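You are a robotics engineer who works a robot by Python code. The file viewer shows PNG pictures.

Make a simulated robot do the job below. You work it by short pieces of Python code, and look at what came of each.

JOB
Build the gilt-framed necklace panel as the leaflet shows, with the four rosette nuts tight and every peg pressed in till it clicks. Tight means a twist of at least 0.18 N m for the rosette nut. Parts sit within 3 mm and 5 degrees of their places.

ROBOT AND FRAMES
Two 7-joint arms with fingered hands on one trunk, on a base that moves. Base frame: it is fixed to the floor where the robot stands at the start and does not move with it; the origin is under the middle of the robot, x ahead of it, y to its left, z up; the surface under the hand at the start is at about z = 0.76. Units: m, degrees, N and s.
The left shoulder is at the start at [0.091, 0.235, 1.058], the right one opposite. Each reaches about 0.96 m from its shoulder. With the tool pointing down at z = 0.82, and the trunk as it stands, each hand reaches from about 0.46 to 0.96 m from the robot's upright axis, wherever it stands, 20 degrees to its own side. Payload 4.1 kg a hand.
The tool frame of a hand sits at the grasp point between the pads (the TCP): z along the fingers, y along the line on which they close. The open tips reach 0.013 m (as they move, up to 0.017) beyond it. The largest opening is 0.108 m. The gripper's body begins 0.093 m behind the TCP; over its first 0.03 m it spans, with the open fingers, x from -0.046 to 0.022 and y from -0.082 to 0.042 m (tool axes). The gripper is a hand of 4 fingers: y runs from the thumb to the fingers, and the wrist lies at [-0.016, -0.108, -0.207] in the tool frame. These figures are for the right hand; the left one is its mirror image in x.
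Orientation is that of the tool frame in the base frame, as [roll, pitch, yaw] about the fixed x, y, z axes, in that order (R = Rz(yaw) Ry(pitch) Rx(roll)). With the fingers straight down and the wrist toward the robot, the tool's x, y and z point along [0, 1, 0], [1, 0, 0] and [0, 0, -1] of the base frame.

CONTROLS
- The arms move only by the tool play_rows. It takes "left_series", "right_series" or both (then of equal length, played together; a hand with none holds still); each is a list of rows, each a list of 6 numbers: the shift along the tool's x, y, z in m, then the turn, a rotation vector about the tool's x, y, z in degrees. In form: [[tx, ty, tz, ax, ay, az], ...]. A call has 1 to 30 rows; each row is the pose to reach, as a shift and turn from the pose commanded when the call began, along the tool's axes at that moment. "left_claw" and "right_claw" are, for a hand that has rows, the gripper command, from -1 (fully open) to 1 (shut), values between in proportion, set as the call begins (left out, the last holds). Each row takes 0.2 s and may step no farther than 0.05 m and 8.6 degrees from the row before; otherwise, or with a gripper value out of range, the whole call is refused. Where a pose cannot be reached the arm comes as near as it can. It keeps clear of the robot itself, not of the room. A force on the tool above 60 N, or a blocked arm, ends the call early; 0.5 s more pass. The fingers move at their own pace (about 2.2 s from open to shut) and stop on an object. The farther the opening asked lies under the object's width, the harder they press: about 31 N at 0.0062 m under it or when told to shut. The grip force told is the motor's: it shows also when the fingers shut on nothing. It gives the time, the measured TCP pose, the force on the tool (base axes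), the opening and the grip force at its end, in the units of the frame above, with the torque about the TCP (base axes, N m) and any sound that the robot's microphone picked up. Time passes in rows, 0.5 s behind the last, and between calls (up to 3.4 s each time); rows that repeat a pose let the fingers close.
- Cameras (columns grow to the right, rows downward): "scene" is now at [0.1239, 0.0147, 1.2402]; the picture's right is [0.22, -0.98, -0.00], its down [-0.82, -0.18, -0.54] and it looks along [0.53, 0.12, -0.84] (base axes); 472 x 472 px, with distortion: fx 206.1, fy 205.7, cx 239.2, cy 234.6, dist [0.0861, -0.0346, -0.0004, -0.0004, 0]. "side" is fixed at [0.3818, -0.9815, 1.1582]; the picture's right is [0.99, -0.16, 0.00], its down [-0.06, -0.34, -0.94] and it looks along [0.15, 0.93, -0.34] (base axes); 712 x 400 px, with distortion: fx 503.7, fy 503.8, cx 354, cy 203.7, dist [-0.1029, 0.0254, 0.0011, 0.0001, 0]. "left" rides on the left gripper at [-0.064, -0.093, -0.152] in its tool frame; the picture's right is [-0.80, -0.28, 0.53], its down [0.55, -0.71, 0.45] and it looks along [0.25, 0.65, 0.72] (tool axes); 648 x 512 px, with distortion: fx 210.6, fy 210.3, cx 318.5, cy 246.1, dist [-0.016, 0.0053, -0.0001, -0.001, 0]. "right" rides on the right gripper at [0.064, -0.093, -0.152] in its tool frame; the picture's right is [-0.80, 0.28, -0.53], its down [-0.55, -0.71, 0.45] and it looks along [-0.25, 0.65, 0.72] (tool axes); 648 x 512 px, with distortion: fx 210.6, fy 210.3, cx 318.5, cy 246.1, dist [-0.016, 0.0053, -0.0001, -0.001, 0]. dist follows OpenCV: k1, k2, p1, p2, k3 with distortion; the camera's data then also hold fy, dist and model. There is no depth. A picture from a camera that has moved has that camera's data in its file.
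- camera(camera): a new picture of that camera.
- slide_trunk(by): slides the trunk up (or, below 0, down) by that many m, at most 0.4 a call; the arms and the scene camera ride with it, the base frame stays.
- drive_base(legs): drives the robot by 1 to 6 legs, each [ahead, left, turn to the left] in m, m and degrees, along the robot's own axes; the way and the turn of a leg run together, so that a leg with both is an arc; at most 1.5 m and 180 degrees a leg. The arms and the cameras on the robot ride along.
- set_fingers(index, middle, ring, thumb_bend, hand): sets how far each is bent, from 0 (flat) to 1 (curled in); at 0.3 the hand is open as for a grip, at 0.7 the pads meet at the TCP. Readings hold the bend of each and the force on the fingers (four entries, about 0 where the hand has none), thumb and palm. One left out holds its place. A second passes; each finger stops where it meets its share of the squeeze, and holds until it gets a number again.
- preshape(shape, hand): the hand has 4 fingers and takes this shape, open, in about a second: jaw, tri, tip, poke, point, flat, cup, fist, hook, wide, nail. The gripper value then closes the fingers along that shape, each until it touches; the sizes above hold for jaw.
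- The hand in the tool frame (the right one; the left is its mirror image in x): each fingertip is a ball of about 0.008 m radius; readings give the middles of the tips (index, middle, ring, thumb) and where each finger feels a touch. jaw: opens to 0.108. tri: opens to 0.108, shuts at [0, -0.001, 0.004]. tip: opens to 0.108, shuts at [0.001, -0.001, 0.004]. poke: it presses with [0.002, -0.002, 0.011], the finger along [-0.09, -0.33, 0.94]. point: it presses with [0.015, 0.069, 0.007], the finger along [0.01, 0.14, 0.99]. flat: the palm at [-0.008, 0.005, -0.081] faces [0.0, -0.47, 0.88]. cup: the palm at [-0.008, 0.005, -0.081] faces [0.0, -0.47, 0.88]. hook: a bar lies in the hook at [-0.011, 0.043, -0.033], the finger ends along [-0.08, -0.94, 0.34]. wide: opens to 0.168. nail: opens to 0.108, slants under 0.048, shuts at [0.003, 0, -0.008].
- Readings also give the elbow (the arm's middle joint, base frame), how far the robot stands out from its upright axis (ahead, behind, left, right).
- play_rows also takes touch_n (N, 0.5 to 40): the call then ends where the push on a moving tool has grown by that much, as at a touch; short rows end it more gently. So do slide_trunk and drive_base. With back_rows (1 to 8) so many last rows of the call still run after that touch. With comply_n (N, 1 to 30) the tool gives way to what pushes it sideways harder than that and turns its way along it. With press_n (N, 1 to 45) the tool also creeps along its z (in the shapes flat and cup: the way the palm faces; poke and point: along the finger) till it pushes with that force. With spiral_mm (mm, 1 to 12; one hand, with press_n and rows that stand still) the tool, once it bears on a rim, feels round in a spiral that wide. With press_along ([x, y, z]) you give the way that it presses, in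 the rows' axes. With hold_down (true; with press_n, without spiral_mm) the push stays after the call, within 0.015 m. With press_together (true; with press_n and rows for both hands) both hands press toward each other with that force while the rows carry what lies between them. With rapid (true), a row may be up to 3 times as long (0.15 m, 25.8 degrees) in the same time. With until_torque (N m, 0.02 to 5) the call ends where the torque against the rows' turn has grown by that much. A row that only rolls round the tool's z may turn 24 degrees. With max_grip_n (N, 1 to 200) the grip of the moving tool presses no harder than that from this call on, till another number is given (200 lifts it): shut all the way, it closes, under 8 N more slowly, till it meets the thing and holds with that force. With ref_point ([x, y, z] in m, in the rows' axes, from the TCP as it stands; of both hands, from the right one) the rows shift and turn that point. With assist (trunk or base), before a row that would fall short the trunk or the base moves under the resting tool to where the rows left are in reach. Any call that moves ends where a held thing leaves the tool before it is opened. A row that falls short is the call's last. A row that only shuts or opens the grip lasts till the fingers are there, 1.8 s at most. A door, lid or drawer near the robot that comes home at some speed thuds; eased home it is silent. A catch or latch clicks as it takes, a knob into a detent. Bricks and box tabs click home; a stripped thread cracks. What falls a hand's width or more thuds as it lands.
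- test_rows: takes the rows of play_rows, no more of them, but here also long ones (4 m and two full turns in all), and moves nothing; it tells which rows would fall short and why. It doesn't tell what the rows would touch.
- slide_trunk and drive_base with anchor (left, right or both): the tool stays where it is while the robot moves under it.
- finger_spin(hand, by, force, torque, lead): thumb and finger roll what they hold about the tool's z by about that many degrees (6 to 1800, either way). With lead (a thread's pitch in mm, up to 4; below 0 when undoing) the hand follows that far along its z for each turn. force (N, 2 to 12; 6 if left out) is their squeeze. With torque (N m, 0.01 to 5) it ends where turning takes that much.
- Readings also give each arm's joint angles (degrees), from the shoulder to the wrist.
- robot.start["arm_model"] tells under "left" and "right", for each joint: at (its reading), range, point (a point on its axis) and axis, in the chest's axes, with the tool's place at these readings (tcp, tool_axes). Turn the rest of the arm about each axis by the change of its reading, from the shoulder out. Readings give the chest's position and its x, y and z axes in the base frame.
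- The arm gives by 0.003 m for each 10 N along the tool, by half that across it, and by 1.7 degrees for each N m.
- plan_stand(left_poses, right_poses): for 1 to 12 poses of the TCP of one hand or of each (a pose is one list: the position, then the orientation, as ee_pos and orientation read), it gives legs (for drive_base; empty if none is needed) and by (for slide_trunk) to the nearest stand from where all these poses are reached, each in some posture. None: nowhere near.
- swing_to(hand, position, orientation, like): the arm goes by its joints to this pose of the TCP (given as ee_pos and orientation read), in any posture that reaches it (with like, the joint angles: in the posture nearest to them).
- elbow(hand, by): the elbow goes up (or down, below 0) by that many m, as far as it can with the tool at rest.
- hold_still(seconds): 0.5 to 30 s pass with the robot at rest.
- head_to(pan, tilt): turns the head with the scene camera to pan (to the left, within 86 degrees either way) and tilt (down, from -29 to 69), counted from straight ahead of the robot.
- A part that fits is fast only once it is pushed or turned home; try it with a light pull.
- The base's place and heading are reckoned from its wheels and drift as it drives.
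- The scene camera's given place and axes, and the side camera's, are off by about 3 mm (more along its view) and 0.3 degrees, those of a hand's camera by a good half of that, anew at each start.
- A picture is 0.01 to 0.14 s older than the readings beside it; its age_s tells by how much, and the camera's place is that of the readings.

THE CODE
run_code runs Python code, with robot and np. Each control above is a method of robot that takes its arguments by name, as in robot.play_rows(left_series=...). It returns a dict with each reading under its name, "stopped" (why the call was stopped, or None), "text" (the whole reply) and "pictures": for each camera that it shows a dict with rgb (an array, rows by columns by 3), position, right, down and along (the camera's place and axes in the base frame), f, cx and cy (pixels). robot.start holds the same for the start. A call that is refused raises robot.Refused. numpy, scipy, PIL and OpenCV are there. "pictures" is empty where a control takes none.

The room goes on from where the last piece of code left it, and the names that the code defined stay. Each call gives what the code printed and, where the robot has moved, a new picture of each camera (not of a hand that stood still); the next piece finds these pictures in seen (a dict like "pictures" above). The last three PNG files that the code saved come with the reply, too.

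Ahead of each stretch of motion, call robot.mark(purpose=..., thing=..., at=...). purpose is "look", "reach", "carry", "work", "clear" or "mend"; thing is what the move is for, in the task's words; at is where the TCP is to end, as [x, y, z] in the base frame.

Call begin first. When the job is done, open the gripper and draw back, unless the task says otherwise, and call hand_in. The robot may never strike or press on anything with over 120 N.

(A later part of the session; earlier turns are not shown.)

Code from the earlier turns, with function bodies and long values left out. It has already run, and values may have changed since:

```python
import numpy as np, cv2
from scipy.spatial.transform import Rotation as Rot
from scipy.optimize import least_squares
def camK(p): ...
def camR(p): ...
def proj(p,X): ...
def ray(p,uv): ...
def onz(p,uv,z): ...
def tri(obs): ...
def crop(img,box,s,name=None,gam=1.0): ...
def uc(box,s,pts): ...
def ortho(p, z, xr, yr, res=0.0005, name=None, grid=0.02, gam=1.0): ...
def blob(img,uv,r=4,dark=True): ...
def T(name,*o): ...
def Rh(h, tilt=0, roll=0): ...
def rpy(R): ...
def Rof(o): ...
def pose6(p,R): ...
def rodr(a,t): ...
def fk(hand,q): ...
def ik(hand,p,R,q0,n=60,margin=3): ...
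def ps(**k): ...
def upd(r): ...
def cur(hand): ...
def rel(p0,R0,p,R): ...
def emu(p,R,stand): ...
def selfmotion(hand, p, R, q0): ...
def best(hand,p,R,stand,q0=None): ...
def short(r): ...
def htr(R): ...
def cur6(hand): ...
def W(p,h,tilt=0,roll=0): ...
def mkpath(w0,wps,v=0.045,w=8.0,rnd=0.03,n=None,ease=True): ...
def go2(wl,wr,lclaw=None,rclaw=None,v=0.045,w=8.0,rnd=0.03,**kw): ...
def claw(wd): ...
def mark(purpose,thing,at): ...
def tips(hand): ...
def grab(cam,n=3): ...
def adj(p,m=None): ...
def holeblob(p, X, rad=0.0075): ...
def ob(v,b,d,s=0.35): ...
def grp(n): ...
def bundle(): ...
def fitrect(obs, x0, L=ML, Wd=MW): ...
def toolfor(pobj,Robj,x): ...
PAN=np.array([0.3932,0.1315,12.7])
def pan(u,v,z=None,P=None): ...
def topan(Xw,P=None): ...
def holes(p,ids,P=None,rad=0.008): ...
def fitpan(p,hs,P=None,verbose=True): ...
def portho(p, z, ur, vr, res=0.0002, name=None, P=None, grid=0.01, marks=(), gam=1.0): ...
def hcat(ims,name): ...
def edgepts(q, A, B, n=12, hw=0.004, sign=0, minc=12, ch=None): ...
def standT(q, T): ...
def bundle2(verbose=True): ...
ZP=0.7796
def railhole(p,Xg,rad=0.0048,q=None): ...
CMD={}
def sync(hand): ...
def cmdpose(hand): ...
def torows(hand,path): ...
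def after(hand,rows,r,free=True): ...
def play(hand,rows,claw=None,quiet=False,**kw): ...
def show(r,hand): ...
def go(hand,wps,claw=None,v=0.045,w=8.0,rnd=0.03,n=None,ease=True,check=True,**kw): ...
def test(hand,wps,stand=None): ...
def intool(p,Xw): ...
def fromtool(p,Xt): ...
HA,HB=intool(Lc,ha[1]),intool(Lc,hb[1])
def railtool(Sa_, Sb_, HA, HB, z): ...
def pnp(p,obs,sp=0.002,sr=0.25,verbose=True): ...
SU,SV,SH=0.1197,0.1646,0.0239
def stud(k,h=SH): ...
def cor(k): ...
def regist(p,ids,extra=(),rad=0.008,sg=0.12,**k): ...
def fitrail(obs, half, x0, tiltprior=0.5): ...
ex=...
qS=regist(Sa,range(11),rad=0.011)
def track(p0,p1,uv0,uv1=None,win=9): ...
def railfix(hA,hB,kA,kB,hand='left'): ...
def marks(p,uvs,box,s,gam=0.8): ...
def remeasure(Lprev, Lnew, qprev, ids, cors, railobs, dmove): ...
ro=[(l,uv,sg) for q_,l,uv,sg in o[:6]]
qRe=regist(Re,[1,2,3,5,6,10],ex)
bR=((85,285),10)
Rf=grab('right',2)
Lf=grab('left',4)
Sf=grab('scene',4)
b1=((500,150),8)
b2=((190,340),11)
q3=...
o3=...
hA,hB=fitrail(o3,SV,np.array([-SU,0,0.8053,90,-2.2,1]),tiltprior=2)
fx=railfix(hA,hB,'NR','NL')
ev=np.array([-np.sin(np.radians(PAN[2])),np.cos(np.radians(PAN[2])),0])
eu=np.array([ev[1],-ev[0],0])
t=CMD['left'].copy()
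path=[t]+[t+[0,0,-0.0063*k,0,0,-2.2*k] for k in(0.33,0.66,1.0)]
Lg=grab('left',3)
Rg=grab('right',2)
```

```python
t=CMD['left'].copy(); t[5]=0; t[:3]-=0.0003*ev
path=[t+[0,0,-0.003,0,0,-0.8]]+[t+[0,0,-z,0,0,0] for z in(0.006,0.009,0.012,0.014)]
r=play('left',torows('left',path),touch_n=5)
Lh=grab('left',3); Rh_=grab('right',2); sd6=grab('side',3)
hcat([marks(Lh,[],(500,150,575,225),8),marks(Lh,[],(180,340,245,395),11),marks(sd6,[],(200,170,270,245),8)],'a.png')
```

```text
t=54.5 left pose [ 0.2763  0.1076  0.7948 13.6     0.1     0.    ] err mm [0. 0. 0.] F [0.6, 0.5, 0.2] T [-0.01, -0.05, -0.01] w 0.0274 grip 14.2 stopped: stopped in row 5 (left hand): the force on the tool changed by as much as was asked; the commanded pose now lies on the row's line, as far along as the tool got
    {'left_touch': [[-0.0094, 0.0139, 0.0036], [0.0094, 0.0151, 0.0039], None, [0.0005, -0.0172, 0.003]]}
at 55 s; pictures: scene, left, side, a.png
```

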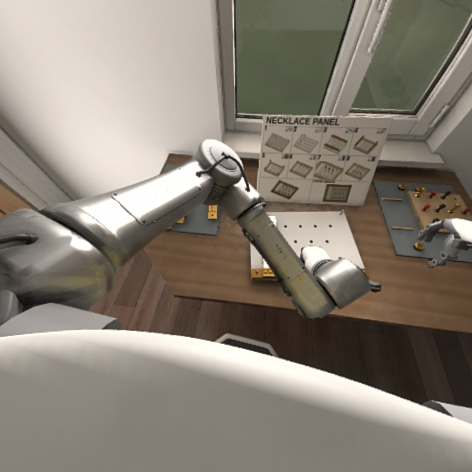

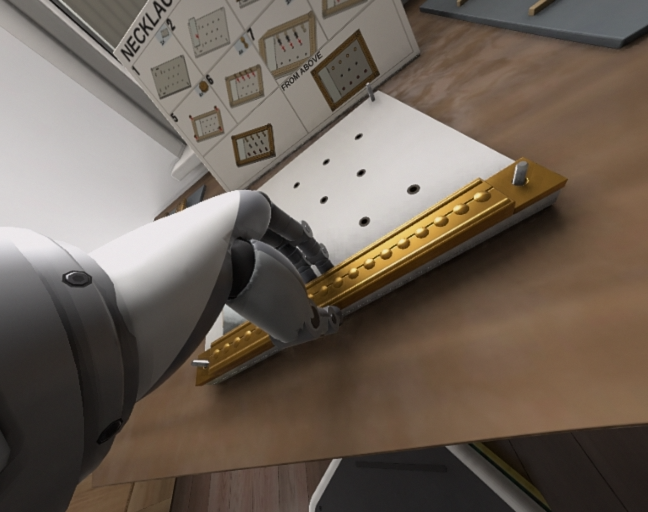

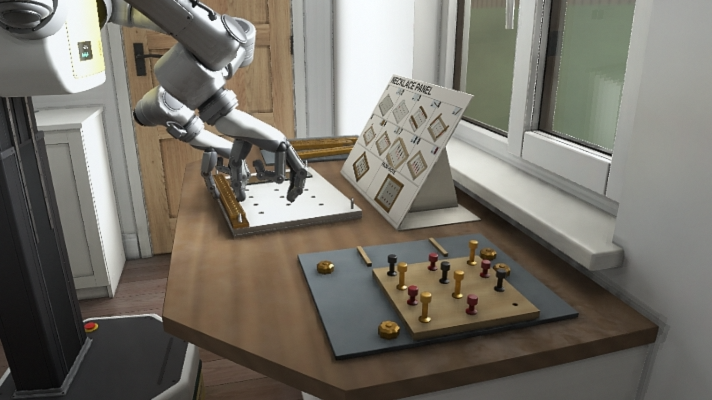

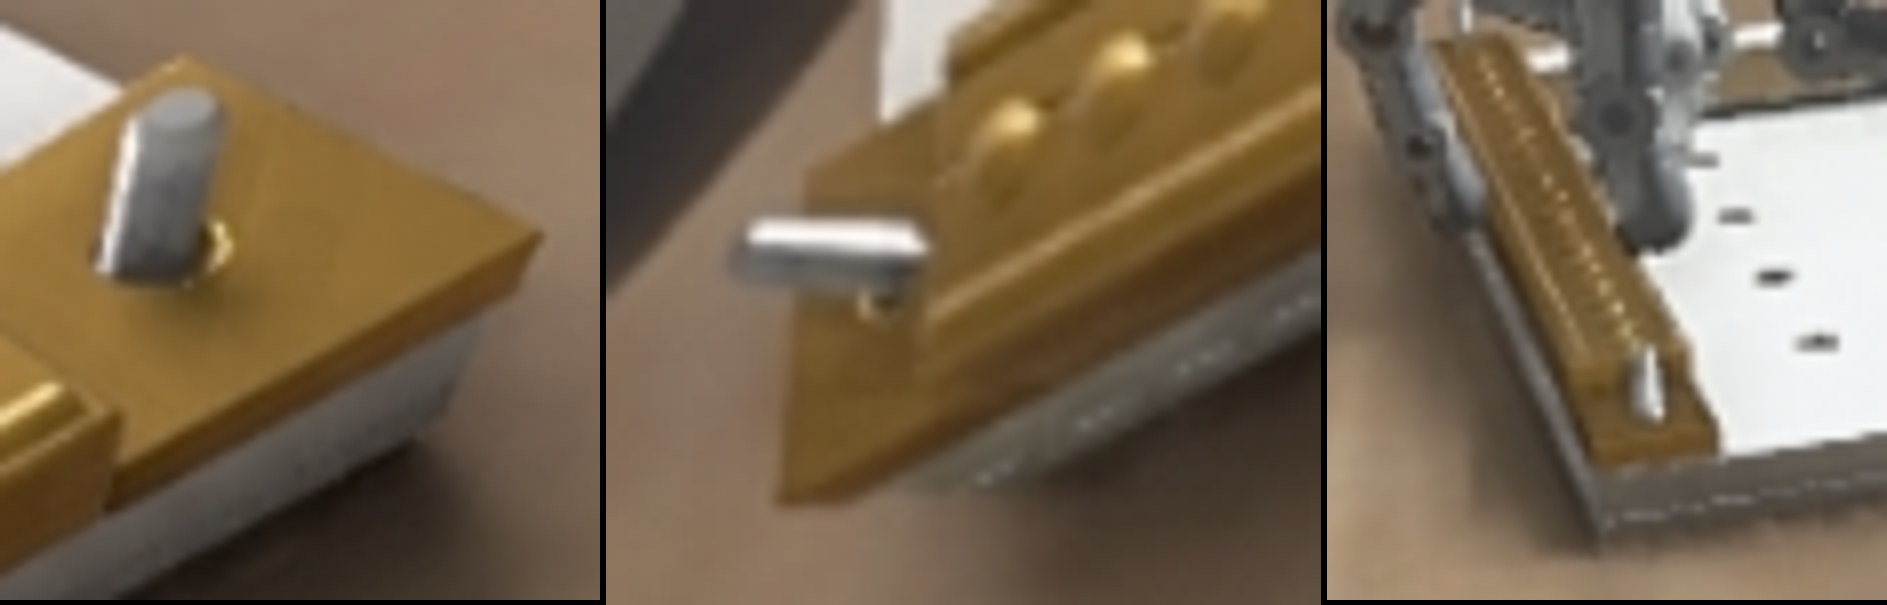

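```python
L1c=np.array([0.5245,0.6395,0.7812]); H1=5.54-90; lft=-Rh(H1)[:,1]
p=CMD['left']
a=L1c+0.0158*lft
wps=[p+[0,0,0.05,0,0,0],W([0.36,0.33,0.88],-25),W(a+[-0.02,-0.03,0.08],H1+5),W(a+[0,0,0.03],H1)]
far=railtool(stud('FR'),stud('FL'),HA,HB,0.8265); print(far)
rest=[W(a+[0,0,0.012],H1),W(a+0.02*lft+[0,0,0.012],H1),W(a+0.012*lft,H1),W(a+0.012*lft+[0,0,0.06],H1),W([0.40,0.50,0.87],-45),W([0.42,0.22,0.86],5),far,far-[0,0,0.03,0,0,0]]
print(short(test('left',[(w[:3],Rh(*w[3:])) for w in wps+rest])))
print(best('left',a+0.02*lft,Rh(H1),(-0.152,0.258,0,0.17),q0=[46,56,-53,62,114,-69,-86]))
```

```text
[ 0.5103  0.1616  0.8265 12.8869  0.      0.    ]
{'every row is in reach': ''}
(np.float64(43.55876266874343), array([ 55.524 ,  52.1906, -61.2155,  49.3923, 120.1774, -71.4412, -89.9136]), np.float64(1.1153209263338155))
at 55 s; pictures: scene, side
```

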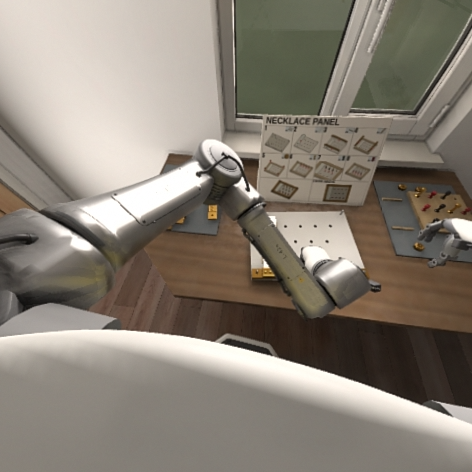

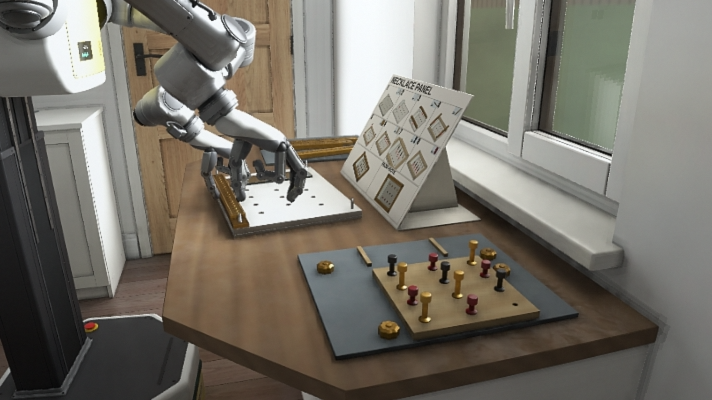

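```python
def letgo(hand,width,wps,still=2,v=0.045,w=8.0,rnd=0.03,**kw):
    path=np.array([CMD[hand]]*still+list(mkpath(CMD[hand],wps,v,w,rnd)))
    c=claw(width)
    for i in range(0,len(path),30):
        rows=torows(hand,path[i:i+30]); t=robot.test_rows(**{hand+'_series':rows})
        if 'every row is in reach' not in t['text']: raise RuntimeError(t['text'])
        r=play(hand,rows,c,**kw); c=None
        if r['stopped']: break
    return r
mark('clear','long rail',p+[0,0,0.04,0,0,0])
r=letgo('left',0.056,[p+[0,0,0.04,0,0,0]],v=0.03)
mark('reach','long rail',wps[-1])
r=go('left',wps[1:],rnd=0.03)
print(r['left_fingertips'],r['left_joint angles'])
Li=grab('left',4)
crop(Li['rgb'],(150,100,648,420),3.2,'a.png',gam=0.7)
ortho(adj(Li),0.783,(0.31,0.73),(0.45,0.70),0.0003,'b.png',gam=0.8)
```

```text
t=57.2 left pose [ 0.2755  0.1078  0.8354 13.6998  0.2    -0.1   ] err mm [-0.8  0.2  0.6] F [0.1, 0.1, -0.8] T [-0.02, -0.01, 0.02] w 0.0552 grip 0.1 stopped: None
t=61.4 left pose [  0.5233   0.6548   0.811  -84.2007  -0.2      0.4   ] err mm [ 0.3 -0.4 -0.2] F [0.9, -0.6, 0.1] T [0.02, 0.01, -0.04] w 0.0552 grip 0.1 stopped: None
[[-0.0099, 0.0348, 0.005], [0.0095, 0.0362, 0.0036], [0.0268, -0.0072, -0.0602], [0.0041, -0.0364, 0.0031]] [72.4, 57.9, -123.7, 50.6, -1.0, 59.4, 58.2]
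at 61 s; pictures: scene, left, side, a.png, b.png
```

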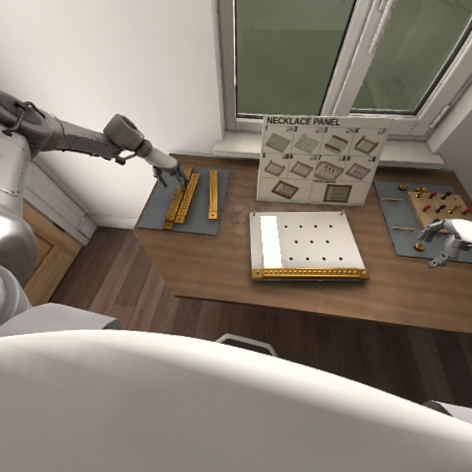

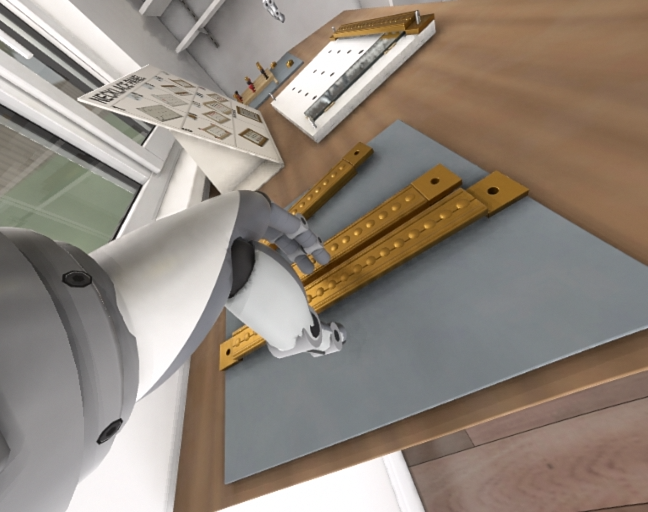

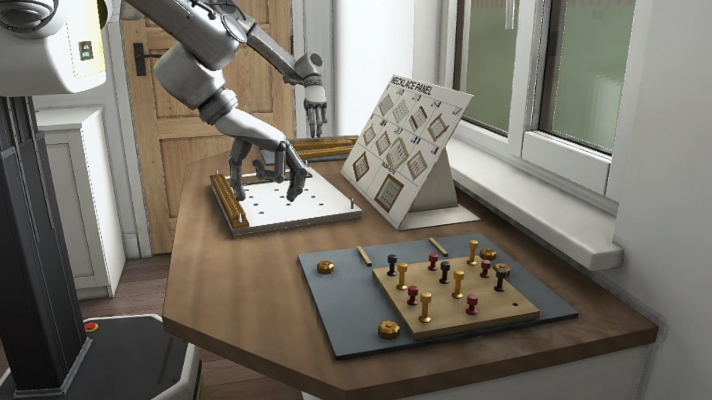

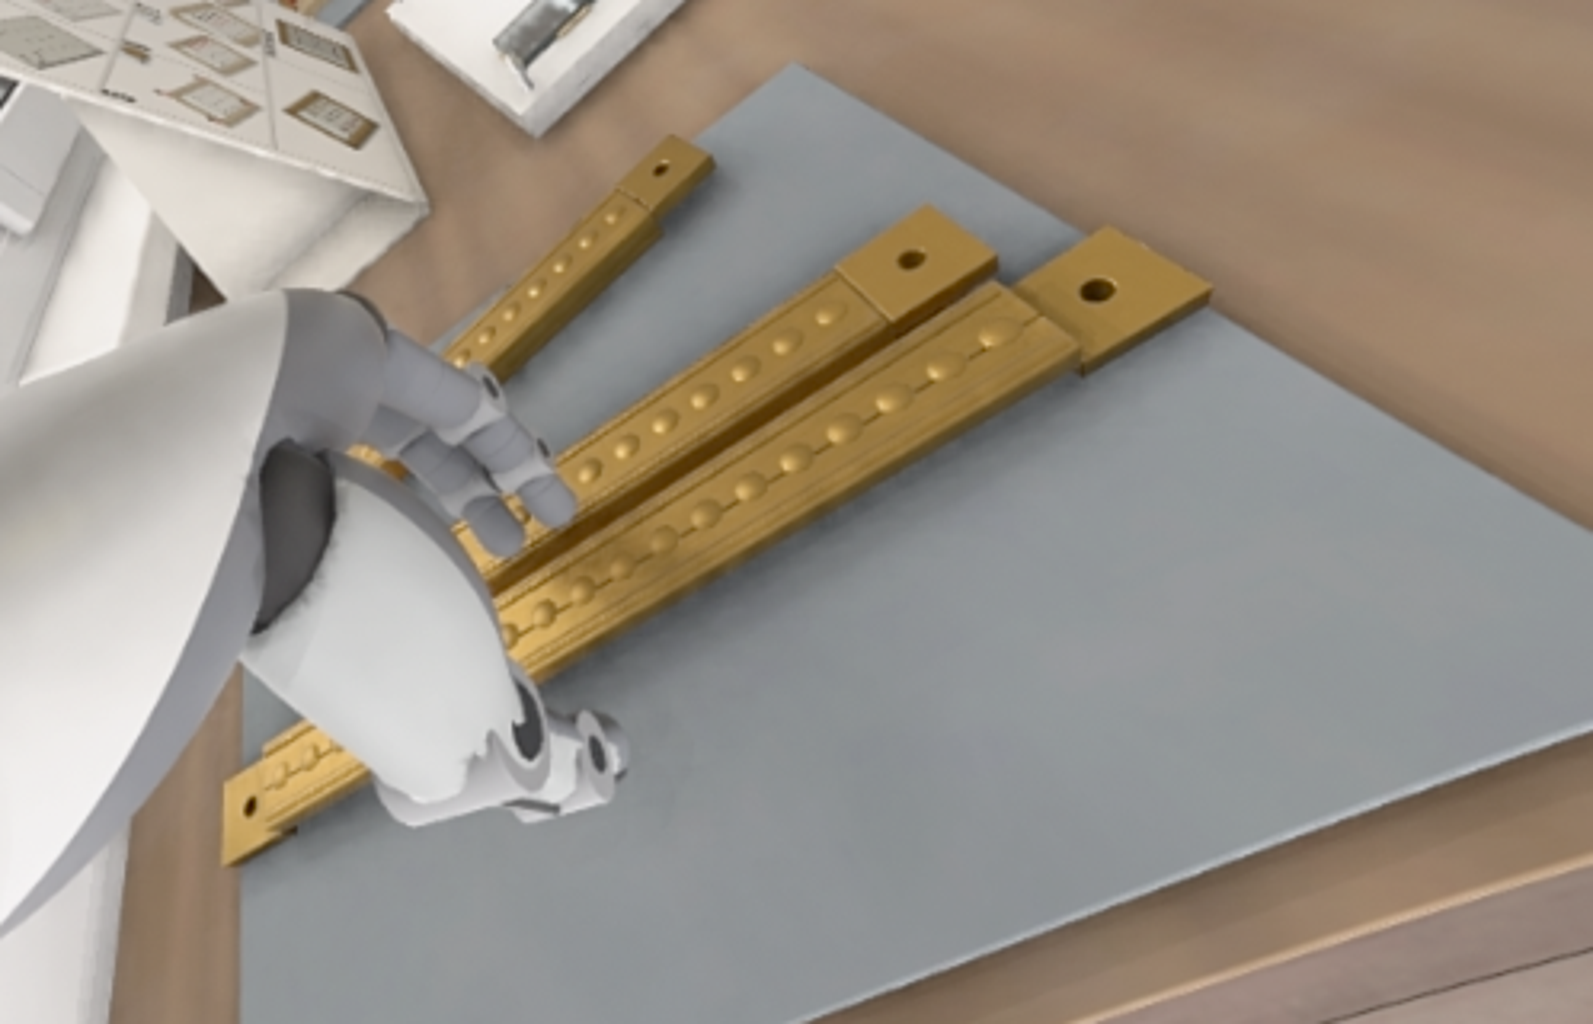

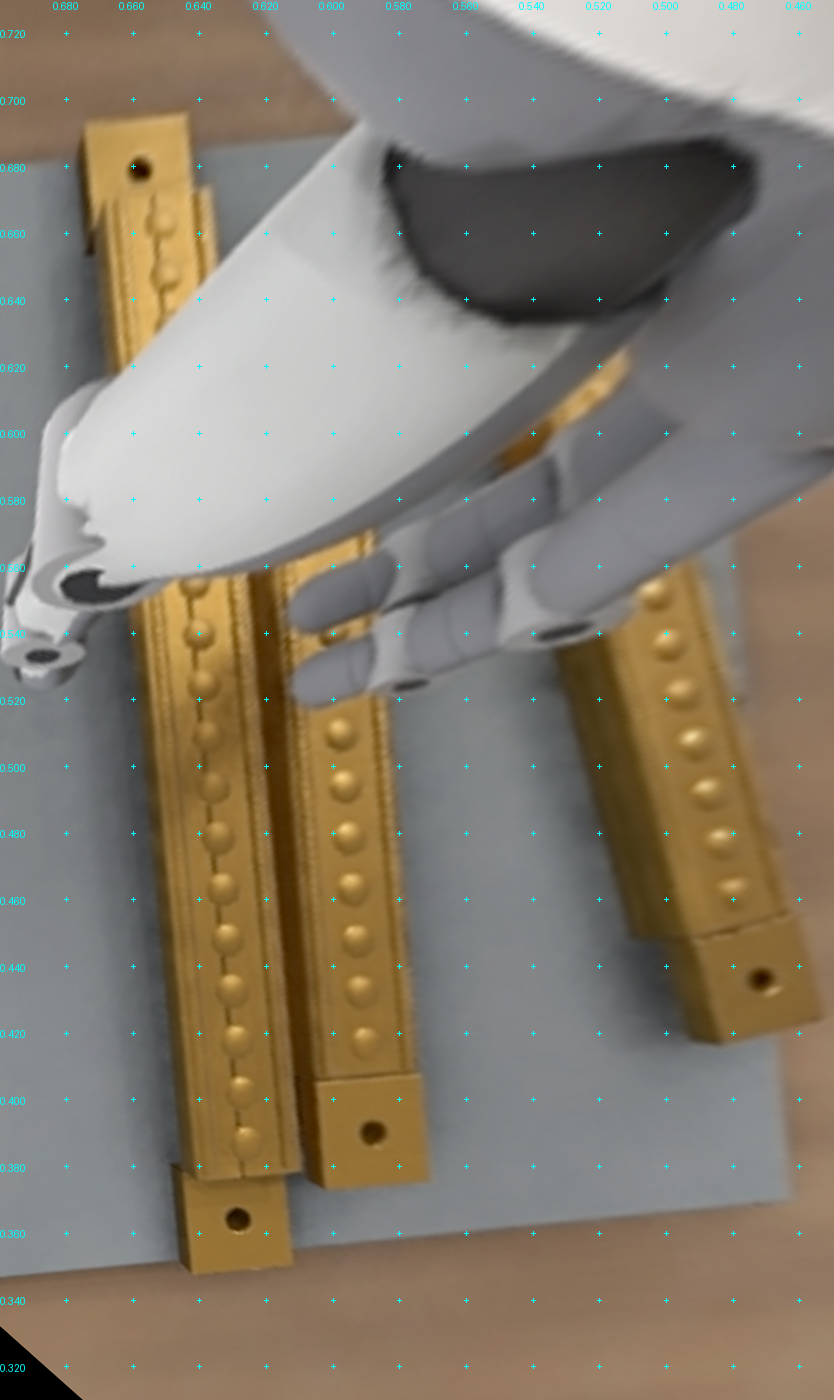

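```python
t=CMD['left'].copy(); t[3]=H1
mark('reach','long rail',t-[0,0,0.018,0,0,0])
r=play('left',torows('left',[t-[0,0,z,0,0,0] for z in(0.005,0.010,0.014,0.017,0.020,0.022)]),touch_n=2)
print(r['left_fingertips'],r['left_finger forces'])
t=CMD['left'].copy(); t[3:]=[H1,0,0]; t[2]-=0.0012
mark('work','long rail',t[:3]+0.022*lft)
r=play('left',torows('left',[t+np.r_[d*lft,0,0,0] for d in(0.002,0.006,0.011,0.016,0.020,0.022)]))
print(r['left_fingertips'],r['left_finger forces'])
Lj=grab('left',3)
ortho(adj(Lj),0.783,(0.31,0.73),(0.52,0.73),0.0003,'b.png',gam=0.8)
```

```text
t=63.1 left pose [  0.5223   0.6561   0.7955 -84.201   -0.3      0.4   ] err mm [0. 0. 0.] F [-0.5, -1.1, 1.0] T [-0.01, 0.0, 0.04] w 0.0562 grip 0.2 stopped: stopped in row 6 (left hand): the force on the tool changed by as much as was asked; the commanded pose now lies on the row's line, as far along as the tool got
    {'left_touch': [[-0.0103, 0.032, 0.0109], [0.0088, 0.032, 0.0104], None, None]}
[[-0.0098, 0.0354, 0.0033], [0.0091, 0.0358, 0.0037], [0.0268, -0.0072, -0.0602], [0.0041, -0.0364, 0.0031]] [0.3, 0.4, 0.0, 0.0, 0.1, 0.1]
t=64.7 left pose [  0.5197   0.6768   0.7945 -84.7998  -0.1     -0.2   ] err mm [-0.5 -1.2  0.2] F [0.5, -1.2, 3.9] T [-0.13, -0.03, -0.01] w 0.0566 grip 0.0 stopped: None
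    {'left_touch': [[-0.0092, 0.0347, 0.0104], [0.0068, 0.0343, 0.0117], None, None]}
[[-0.0089, 0.0349, 0.0038], [0.0091, 0.0358, 0.0037], [0.0268, -0.0072, -0.0602], [0.004, -0.037, 0.0037]] [0.7, 3.7, 0.0, 0.1, 0.0, 0.0]
at 65 s; pictures: scene, left, side, b.png
```

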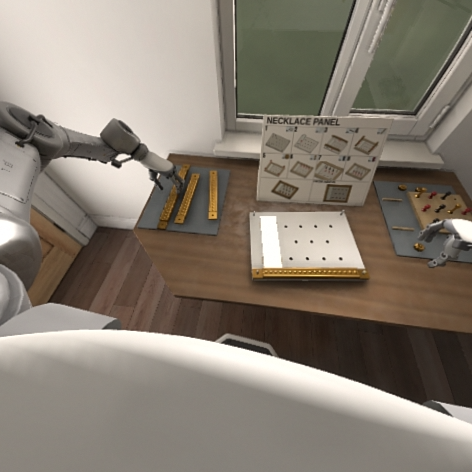

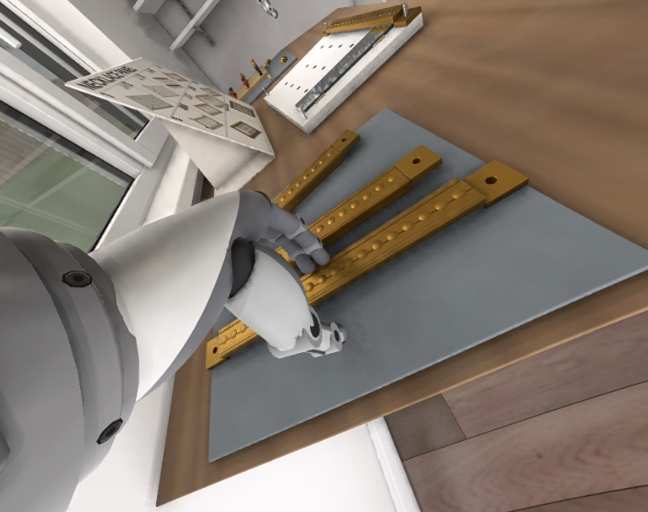

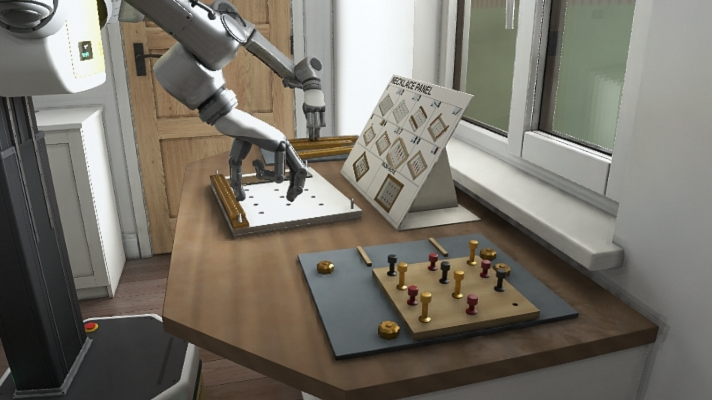

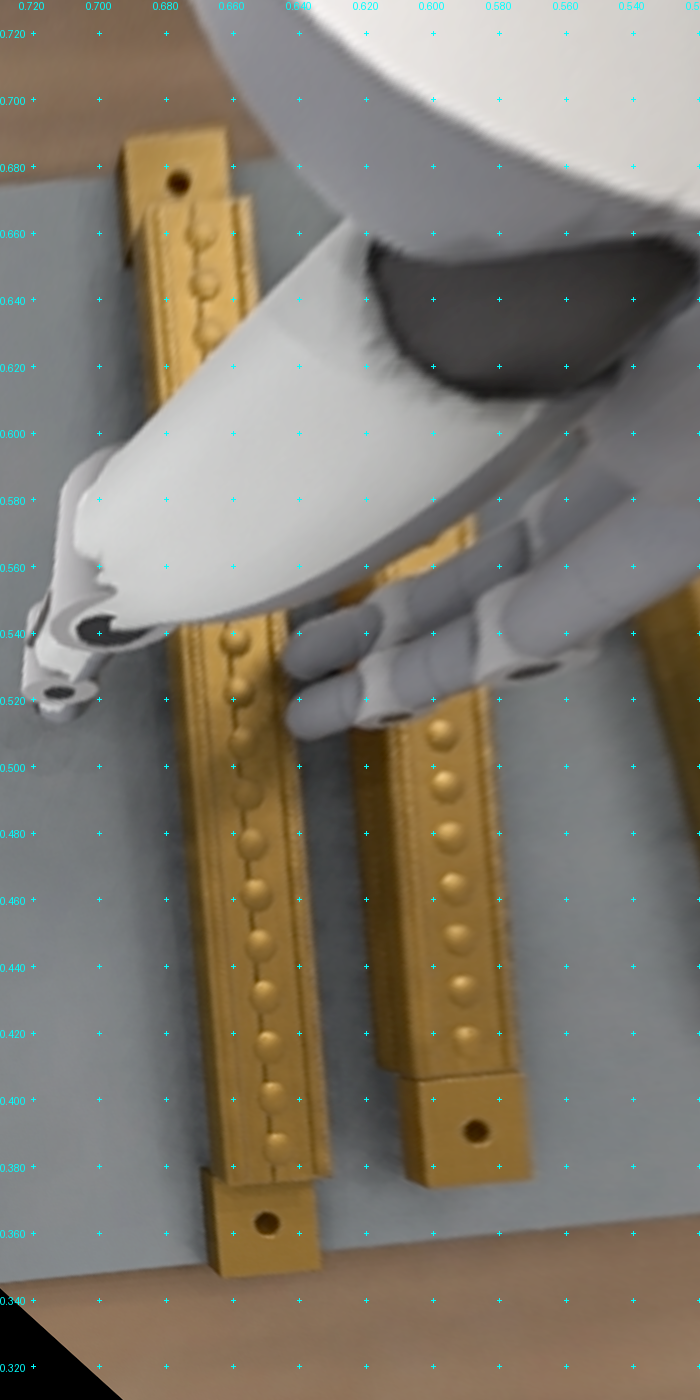

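```python
ha=railhole(Lj,[0.359,0.644,0.775]); hb=railhole(Lj,[0.686,0.673,0.775]); print(ha,hb,np.linalg.norm(ha[1]-hb[1]))
c=(ha[1]+hb[1])/2; d=hb[1]-ha[1]; H1=np.degrees(np.arctan2(d[1],d[0]))-90
g=np.r_[c[:2],0.7822]-Rh(H1)@[0.001,0,0]
g[:2]+=(CMD['left']-cur6('left'))[:2]*0.6
print(g,H1)
mark('reach','long rail',g)
p=CMD['left']; G=W(g,H1)
path=[p+[0,0,0.003,0,0,0]+(G-p)*[.2,.2,0,.2,0,0],p+[0,0,0.004,0,0,0]+(G-p)*[.7,.7,0,.7,0,0],G+[0,0,0.014,0,0,0],G+[0,0,0.008,0,0,0],G+[0,0,0.003,0,0,0],G]
r=play('left',torows('left',path),claw=claw(0.042))
print(r['left_fingertips'])
if not r.get('left_touch') and abs(r['left_contact_force'][2])<2.5:
    r=play('left',[[0]*6],claw=1,max_grip_n=14)
    print(r['left_fingertips'],r['left_finger forces'])
```

```text
(array([490.2262, 180.1199]), array([0.3591, 0.6445, 0.775 ]), np.float32(0.0076243)) (array([214.5954, 349.8081]), array([0.6863, 0.6724, 0.775 ]), np.float32(0.007867291)) 0.32838777649896567
[0.522  0.6591 0.7822] -85.13004110704526
t=66.2 left pose [  0.5207   0.6575   0.7844 -85.0998  -0.1     -0.2   ] err mm [-1.3 -1.6  2.2] F [0.2, 1.2, 5.8] T [-0.28, -0.09, 0.01] w 0.0422 grip 0.0 stopped: None
    {'left_touch': [None, [0.01, 0.0434, 0.0013], None, None]}
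[[-0.0095, 0.0288, 0.0039], [0.0099, 0.0273, 0.0042], [0.0268, -0.0072, -0.0602], [0.0025, -0.0289, 0.0024]]
at 66 s; pictures: scene, left, side
```

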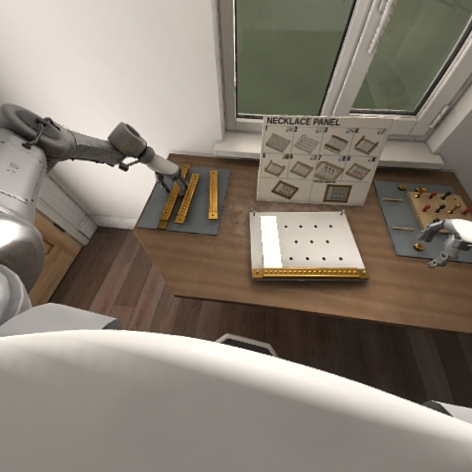

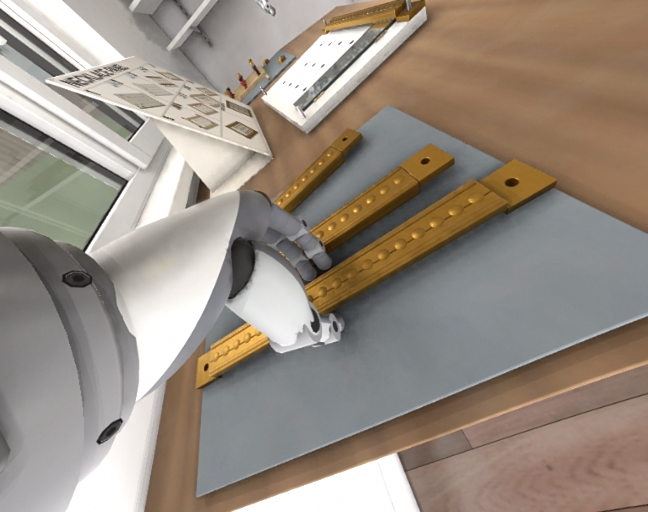

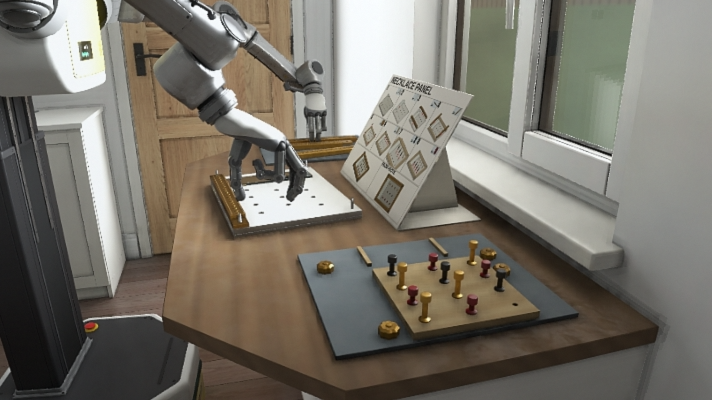

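```python
t=CMD['left'].copy(); t[:3]+=0.0035*lft
r=play('left',torows('left',[t]))
r=play('left',[[0]*6],claw=1,max_grip_n=14)
print(r['left_fingertips'],r['left_finger forces'])
Lk=grab('left',3)
ha=railhole(Lk,ha[1]); hb=railhole(Lk,hb[1]); print(ha,hb,np.linalg.norm(ha[1]-hb[1]))
HA,HB=intool(Lk,ha[1]),intool(Lk,hb[1]); print(HA,HB)
```

```text
t=66.7 left pose [  0.5225   0.661    0.784  -85.0998  -0.2     -0.1   ] err mm [ 0.9 -1.6  1.8] F [1.6, -0.1, 5.4] T [-0.2, -0.09, 0.07] w 0.0425 grip 0.1 stopped: None
    {'left_touch': [None, [0.0089, 0.0455, 0.0012], None, None]}
t=68.2 left pose [  0.5204   0.6633   0.781  -85.2003   0.1     -0.3   ] err mm [-1.2  0.7 -1.2] F [-0.3, 0.3, 0.1] T [0.02, -0.03, 0.0] w 0.0297 grip 13.6 stopped: None
    {'left_mean force': [0.51, 0.01, 1.89], 'left_touch': [[-0.0081, 0.0164, 0.0042], [0.0084, 0.0156, 0.0038], None, [0.0005, -0.0158, 0.0028]]}
[[-0.0086, 0.0218, 0.0038], [0.0091, 0.0216, 0.0041], [0.0261, -0.0079, -0.0651], [0.0007, -0.0211, 0.0032]] [5.5, 6.4, 0.2, 0.1, 11.8, 0.0]
(array([509.5698, 178.3476]), array([0.359 , 0.6475, 0.775 ]), np.float32(0.0075748665)) (array([202.2821, 366.5281]), array([0.6871, 0.6755, 0.775 ]), np.float32(0.0077019017)) 0.3292921503348517
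[-0.1621  0.0022  0.0068] [0.1671 0.0018 0.0051]
at 68 s; pictures: scene, left, side
```

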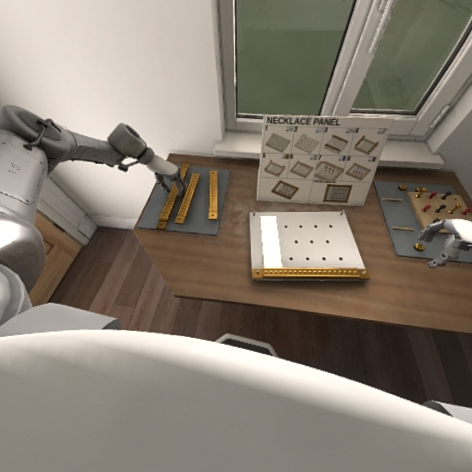

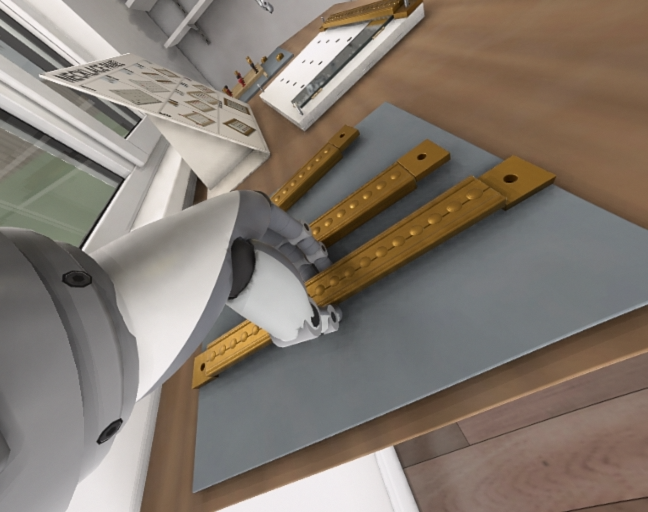

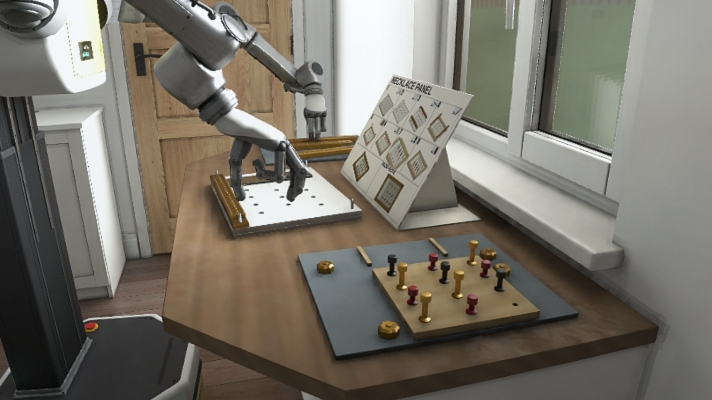

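```python
wt=railtool(stud('FR'),stud('FL'),HA,HB,0.8235); print(wt)
p=CMD['left']
wps=[p+[0,0,0.06,0,0,0],W([0.41,0.53,0.865],-32),W([0.43,0.30,0.86],7),wt+[-0.005,0.005,0.022,0,0,0],wt]
mark('carry','long rail',wt-[0,0,0.029,0,0,0])
r=go('left',wps,v=0.04,w=6,rnd=0.025)
print(r['left_fingertips'],r['left_joint angles'])
Ld=grab('left',3); Rd=grab('right',3); Sd=grab('scene',3); sd5=grab('side',3)
hcat([crop(Ld['rgb'],(490,150,575,225),9,gam=0.8),crop(Ld['rgb'],(185,340,250,400),12,gam=0.7)],'a.png')
hcat([crop(Rd['rgb'],(175,115,245,185),10,gam=0.8),crop(Sd['rgb'],(240,195,290,235),15),crop(sd5['rgb'],(320,170,380,230),8)],'b.png')
```

```text
[ 0.5075  0.1569  0.8235 12.6826  0.      0.    ]
t=73.4 left pose [ 0.5039  0.1544  0.8219 12.3003  0.2     0.2   ] err mm [-3.6 -2.5 -1.6] F [1.4, -0.6, -1.4] T [-0.03, 0.06, -0.01] w 0.0292 grip 13.7 stopped: None
    {'left_touch': [[-0.0091, 0.0159, 0.0044], [0.0102, 0.0153, 0.0042], None, [0.0013, -0.0158, 0.0029]]}
[[-0.0083, 0.0208, 0.0036], [0.0094, 0.021, 0.0041], [0.027, -0.0039, -0.0713], [0.0011, -0.0219, 0.003]] [88.8, 13.7, -109.9, 88.5, 50.1, -69.3, 124.5]
at 73 s; pictures: scene, left, side, a.png, b.png
```

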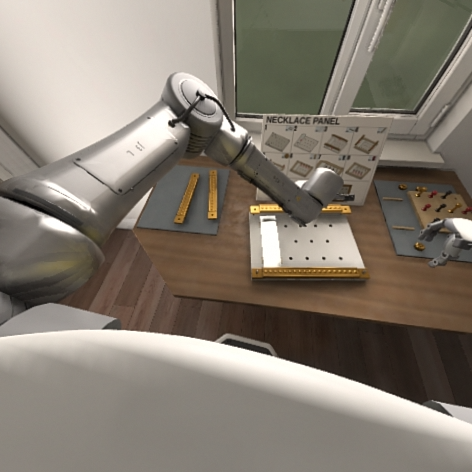

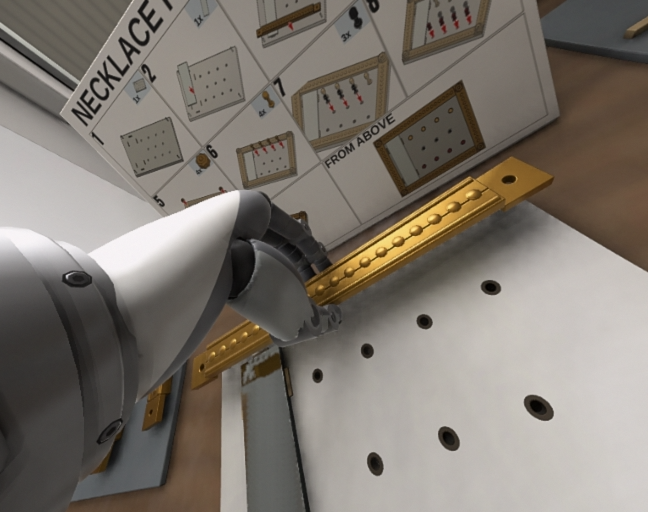

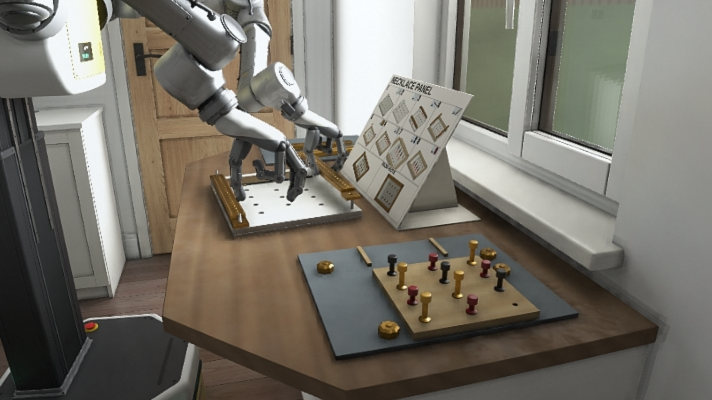

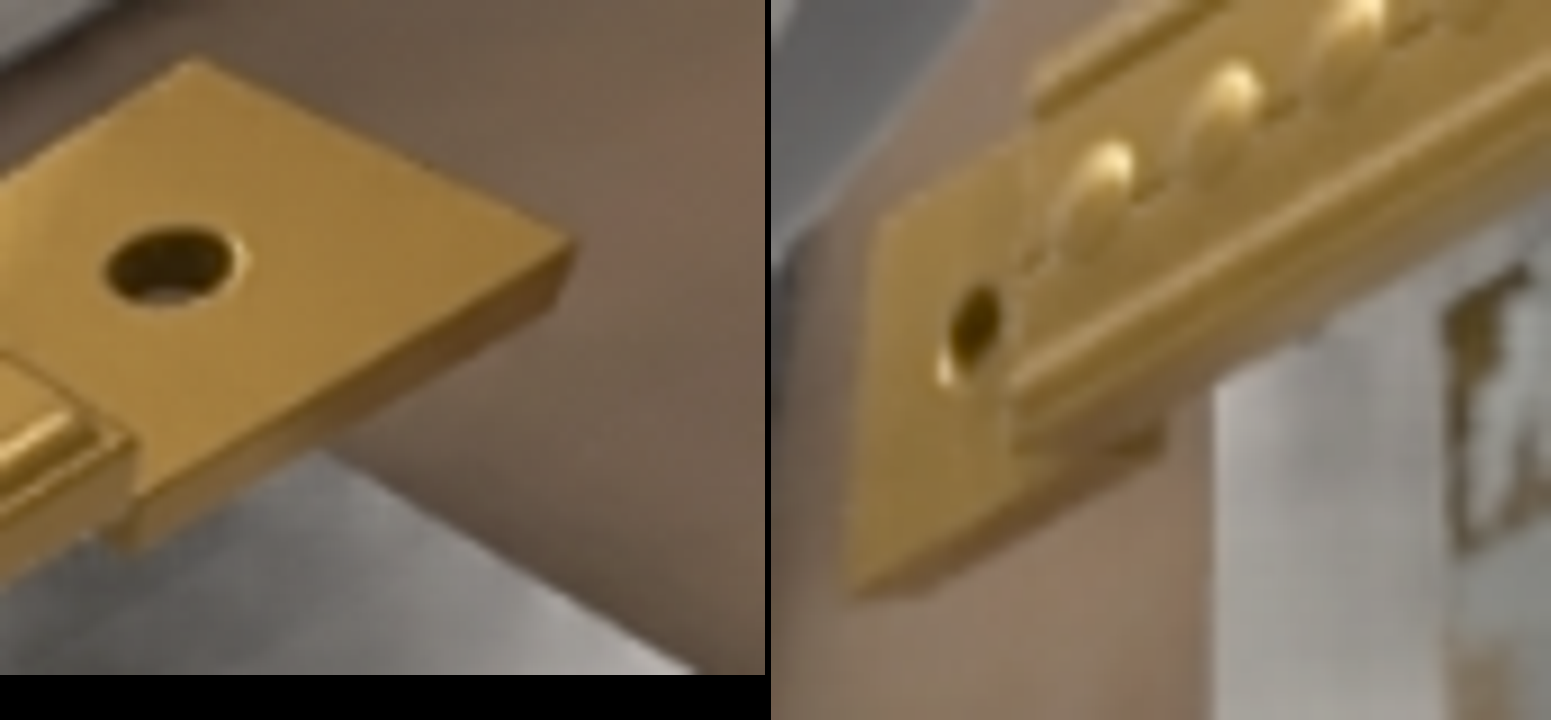

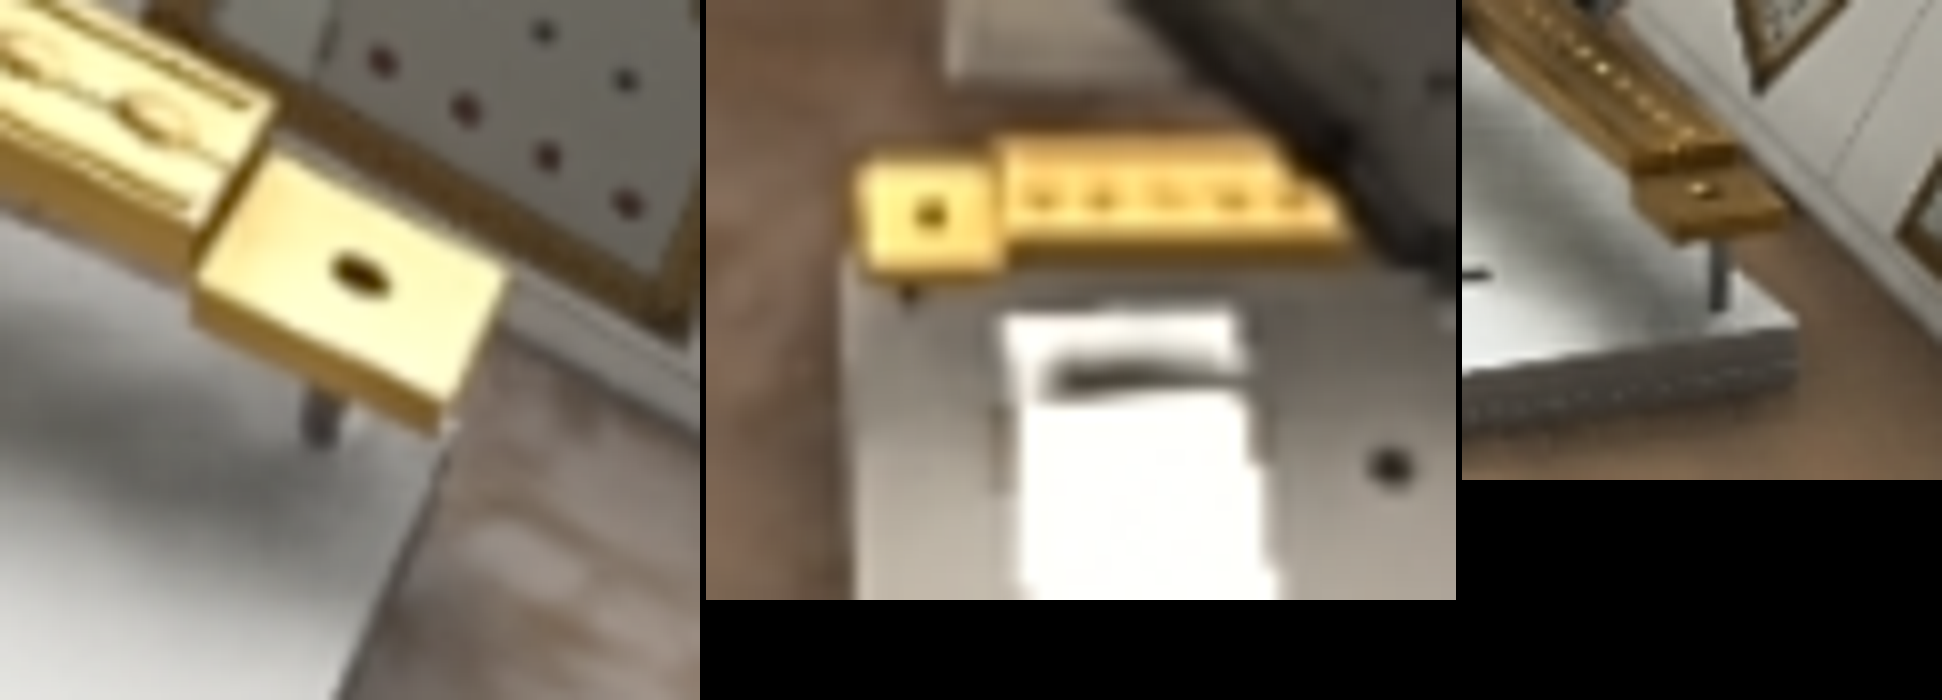

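```python
lib11=r'''
def pnp(p,obs,sp=0.002,sr=0.25,verbose=True,lines=()):
    q0=adj(p); Xw=np.array([o[0] for o in obs]).reshape(-1,3); uv=np.array([o[1] for o in obs]).reshape(-1,2); sg=np.array([o[2] for o in obs]).reshape(-1,1)
    def mk(x):
        q=dict(q0); Rr=Rot.from_rotvec(x[3:]).as_matrix()
        q['position']=q0['position']+x[:3]
        for k in('right','down','along'): q[k]=Rr@q0[k]
        return q
    def lres(q):
        out=[]
        for A,B,px,s_ in lines:
            if len(px)==0: continue
            n=np.cross(A-q['position'],B-q['position']); n/=np.linalg.norm(n)
            out.append(np.atleast_2d(ray(q,px))@n*q['f']/s_)
        return np.concatenate(out) if out else np.zeros(0)
    s=least_squares(lambda x:np.r_[((proj(mk(x),Xw)-uv)/sg).ravel(),lres(mk(x)),x[:3]/sp,x[3:]/np.radians(sr)],np.zeros(6),x_scale=1e-3,loss='soft_l1')
    q=mk(s.x)
    if verbose: print(p['cam'],'pnp shift mm',np.round(s.x[:3]*1e3,2),'rot',np.round(np.degrees(s.x[3:]),2),'res px',np.round((proj(q,Xw)-uv).ravel(),2),'lines/sig',np.round(lres(q),1))
    q['cam']='none'; q['shift']=s.x; return q
'''
open('lib11.py','w').write(lib11); exec(lib11)
qL=regist(Ld,[0,1,2,3,4,5,6])
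for A,B,sgn in((pan(0.0,0.1806),pan(0.10,0.1806),-1),(pan(0.07,-0.1806),pan(0.115,-0.1806),1)):
    px=edgepts(qL,A,B,6,0.003,sgn); print(np.round(topan(onz(qL,px,ZP))*1e3,1).T)
qRd=regist(Rd,[2,3,6,10],ex[2:2]+[(stud('FR',0),uc((175,115),10,(317,436)),0.7)])
qS=regist(Sd,range(11),rad=0.011)
bA=((490,150),9); bB=((185,340),12); bR=((175,115),10)
ro=[((-SV,0,0),uc(*bA,(170,266)),0.15),((SV,0,0),uc(*bB,(974-771,328)),0.2),((-SV-0.016,-0.016,0),uc(*bA,(199,56)),0.4),((-SV-0.016,0.016,0),uc(*bA,(579,240)),0.4),((SV+0.016,-0.016,0),uc(*bB,(876-771,217)),0.5),((SV+0.016,0.016,0),uc(*bB,(843-771,596)),0.5)]
uR=blob(Rd['rgb'],uc(*bR,(361,276)),4); uS=blob(Sd['rgb'],uc((240,195),15,(931-706,215)),2); print(uR,uS)
o=[(qL,*a) for a in ro]+[(qRd,(-SV,0,0),uR,0.2),(qS,(SV,0,0),uS,0.2)]
hA,hB=fitrail(o,SV,np.array([SU,0,0.816,90,0,0]))
fx=railfix(hA,hB,'FR','FL')
```

```text
left pnp shift mm [-0.12 -0.56 -1.18] rot [-0.06 -0.11  0.05] res px [-0.01  0.12 -0.01  0.05  0.03  0.05  0.24 -0.05 -0.   -0.01 -0.09 -0.03 -0.02 -0.05] lines/sig []
  holes [0, 1, 2, 3, 4, 5, 6]
[[ 25.   41.7  58.3  75.   91.7]
 [179.5 179.7 179.8 179.5 179.3]]
[[  73.8   81.3   88.8   96.3  103.8]
 [-179.8 -179.8 -179.8 -179.7 -179.7]]
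right pnp shift mm [ 1.81  0.77 -1.2 ] rot [0.08 0.11 0.09] res px [-0.05 -0.02 -0.    0.15  0.02 -0.03  0.01 -0.03  0.62 -0.36] lines/sig []
  holes [2, 3, 6, 10]
scene pnp shift mm [ 4.73  0.51 -1.2 ] rot [-0.08  0.26  0.02] res px [ 0.03  0.03 -2.03  2.76  0.03  0.43  0.47  2.26 -0.04 -0.04  0.04 -0.04 -0.04 -0.11 -0.04 -0.01 -0.02 -0.08  0.05 -0.05  0.01 -0.14] lines/sig []
  holes [0, 1, 2, 3, 4, 5, 6, 7, 8, 9, 10]
[210.5611 142.1102] [254.5704 208.8462]
rail [ 0.1157 -0.0017  0.8153 89.8706 -0.7799 -0.0315] res px [-0.03  0.04  0.04  0.04 -0.38 -0.5   0.74 -0.07 -0.    0.05 -0.08 -0.09  0.01  0.09 -0.78 -0.24]
  hole uv [ 115.35 -166.28] h 33.5
  hole uv [116.09 162.89] h 38.0
errors mm A [-4.35 -1.68] B [-3.61 -1.71] turn 0.13
at 73 s; pictures: none, as the robot has not moved
```

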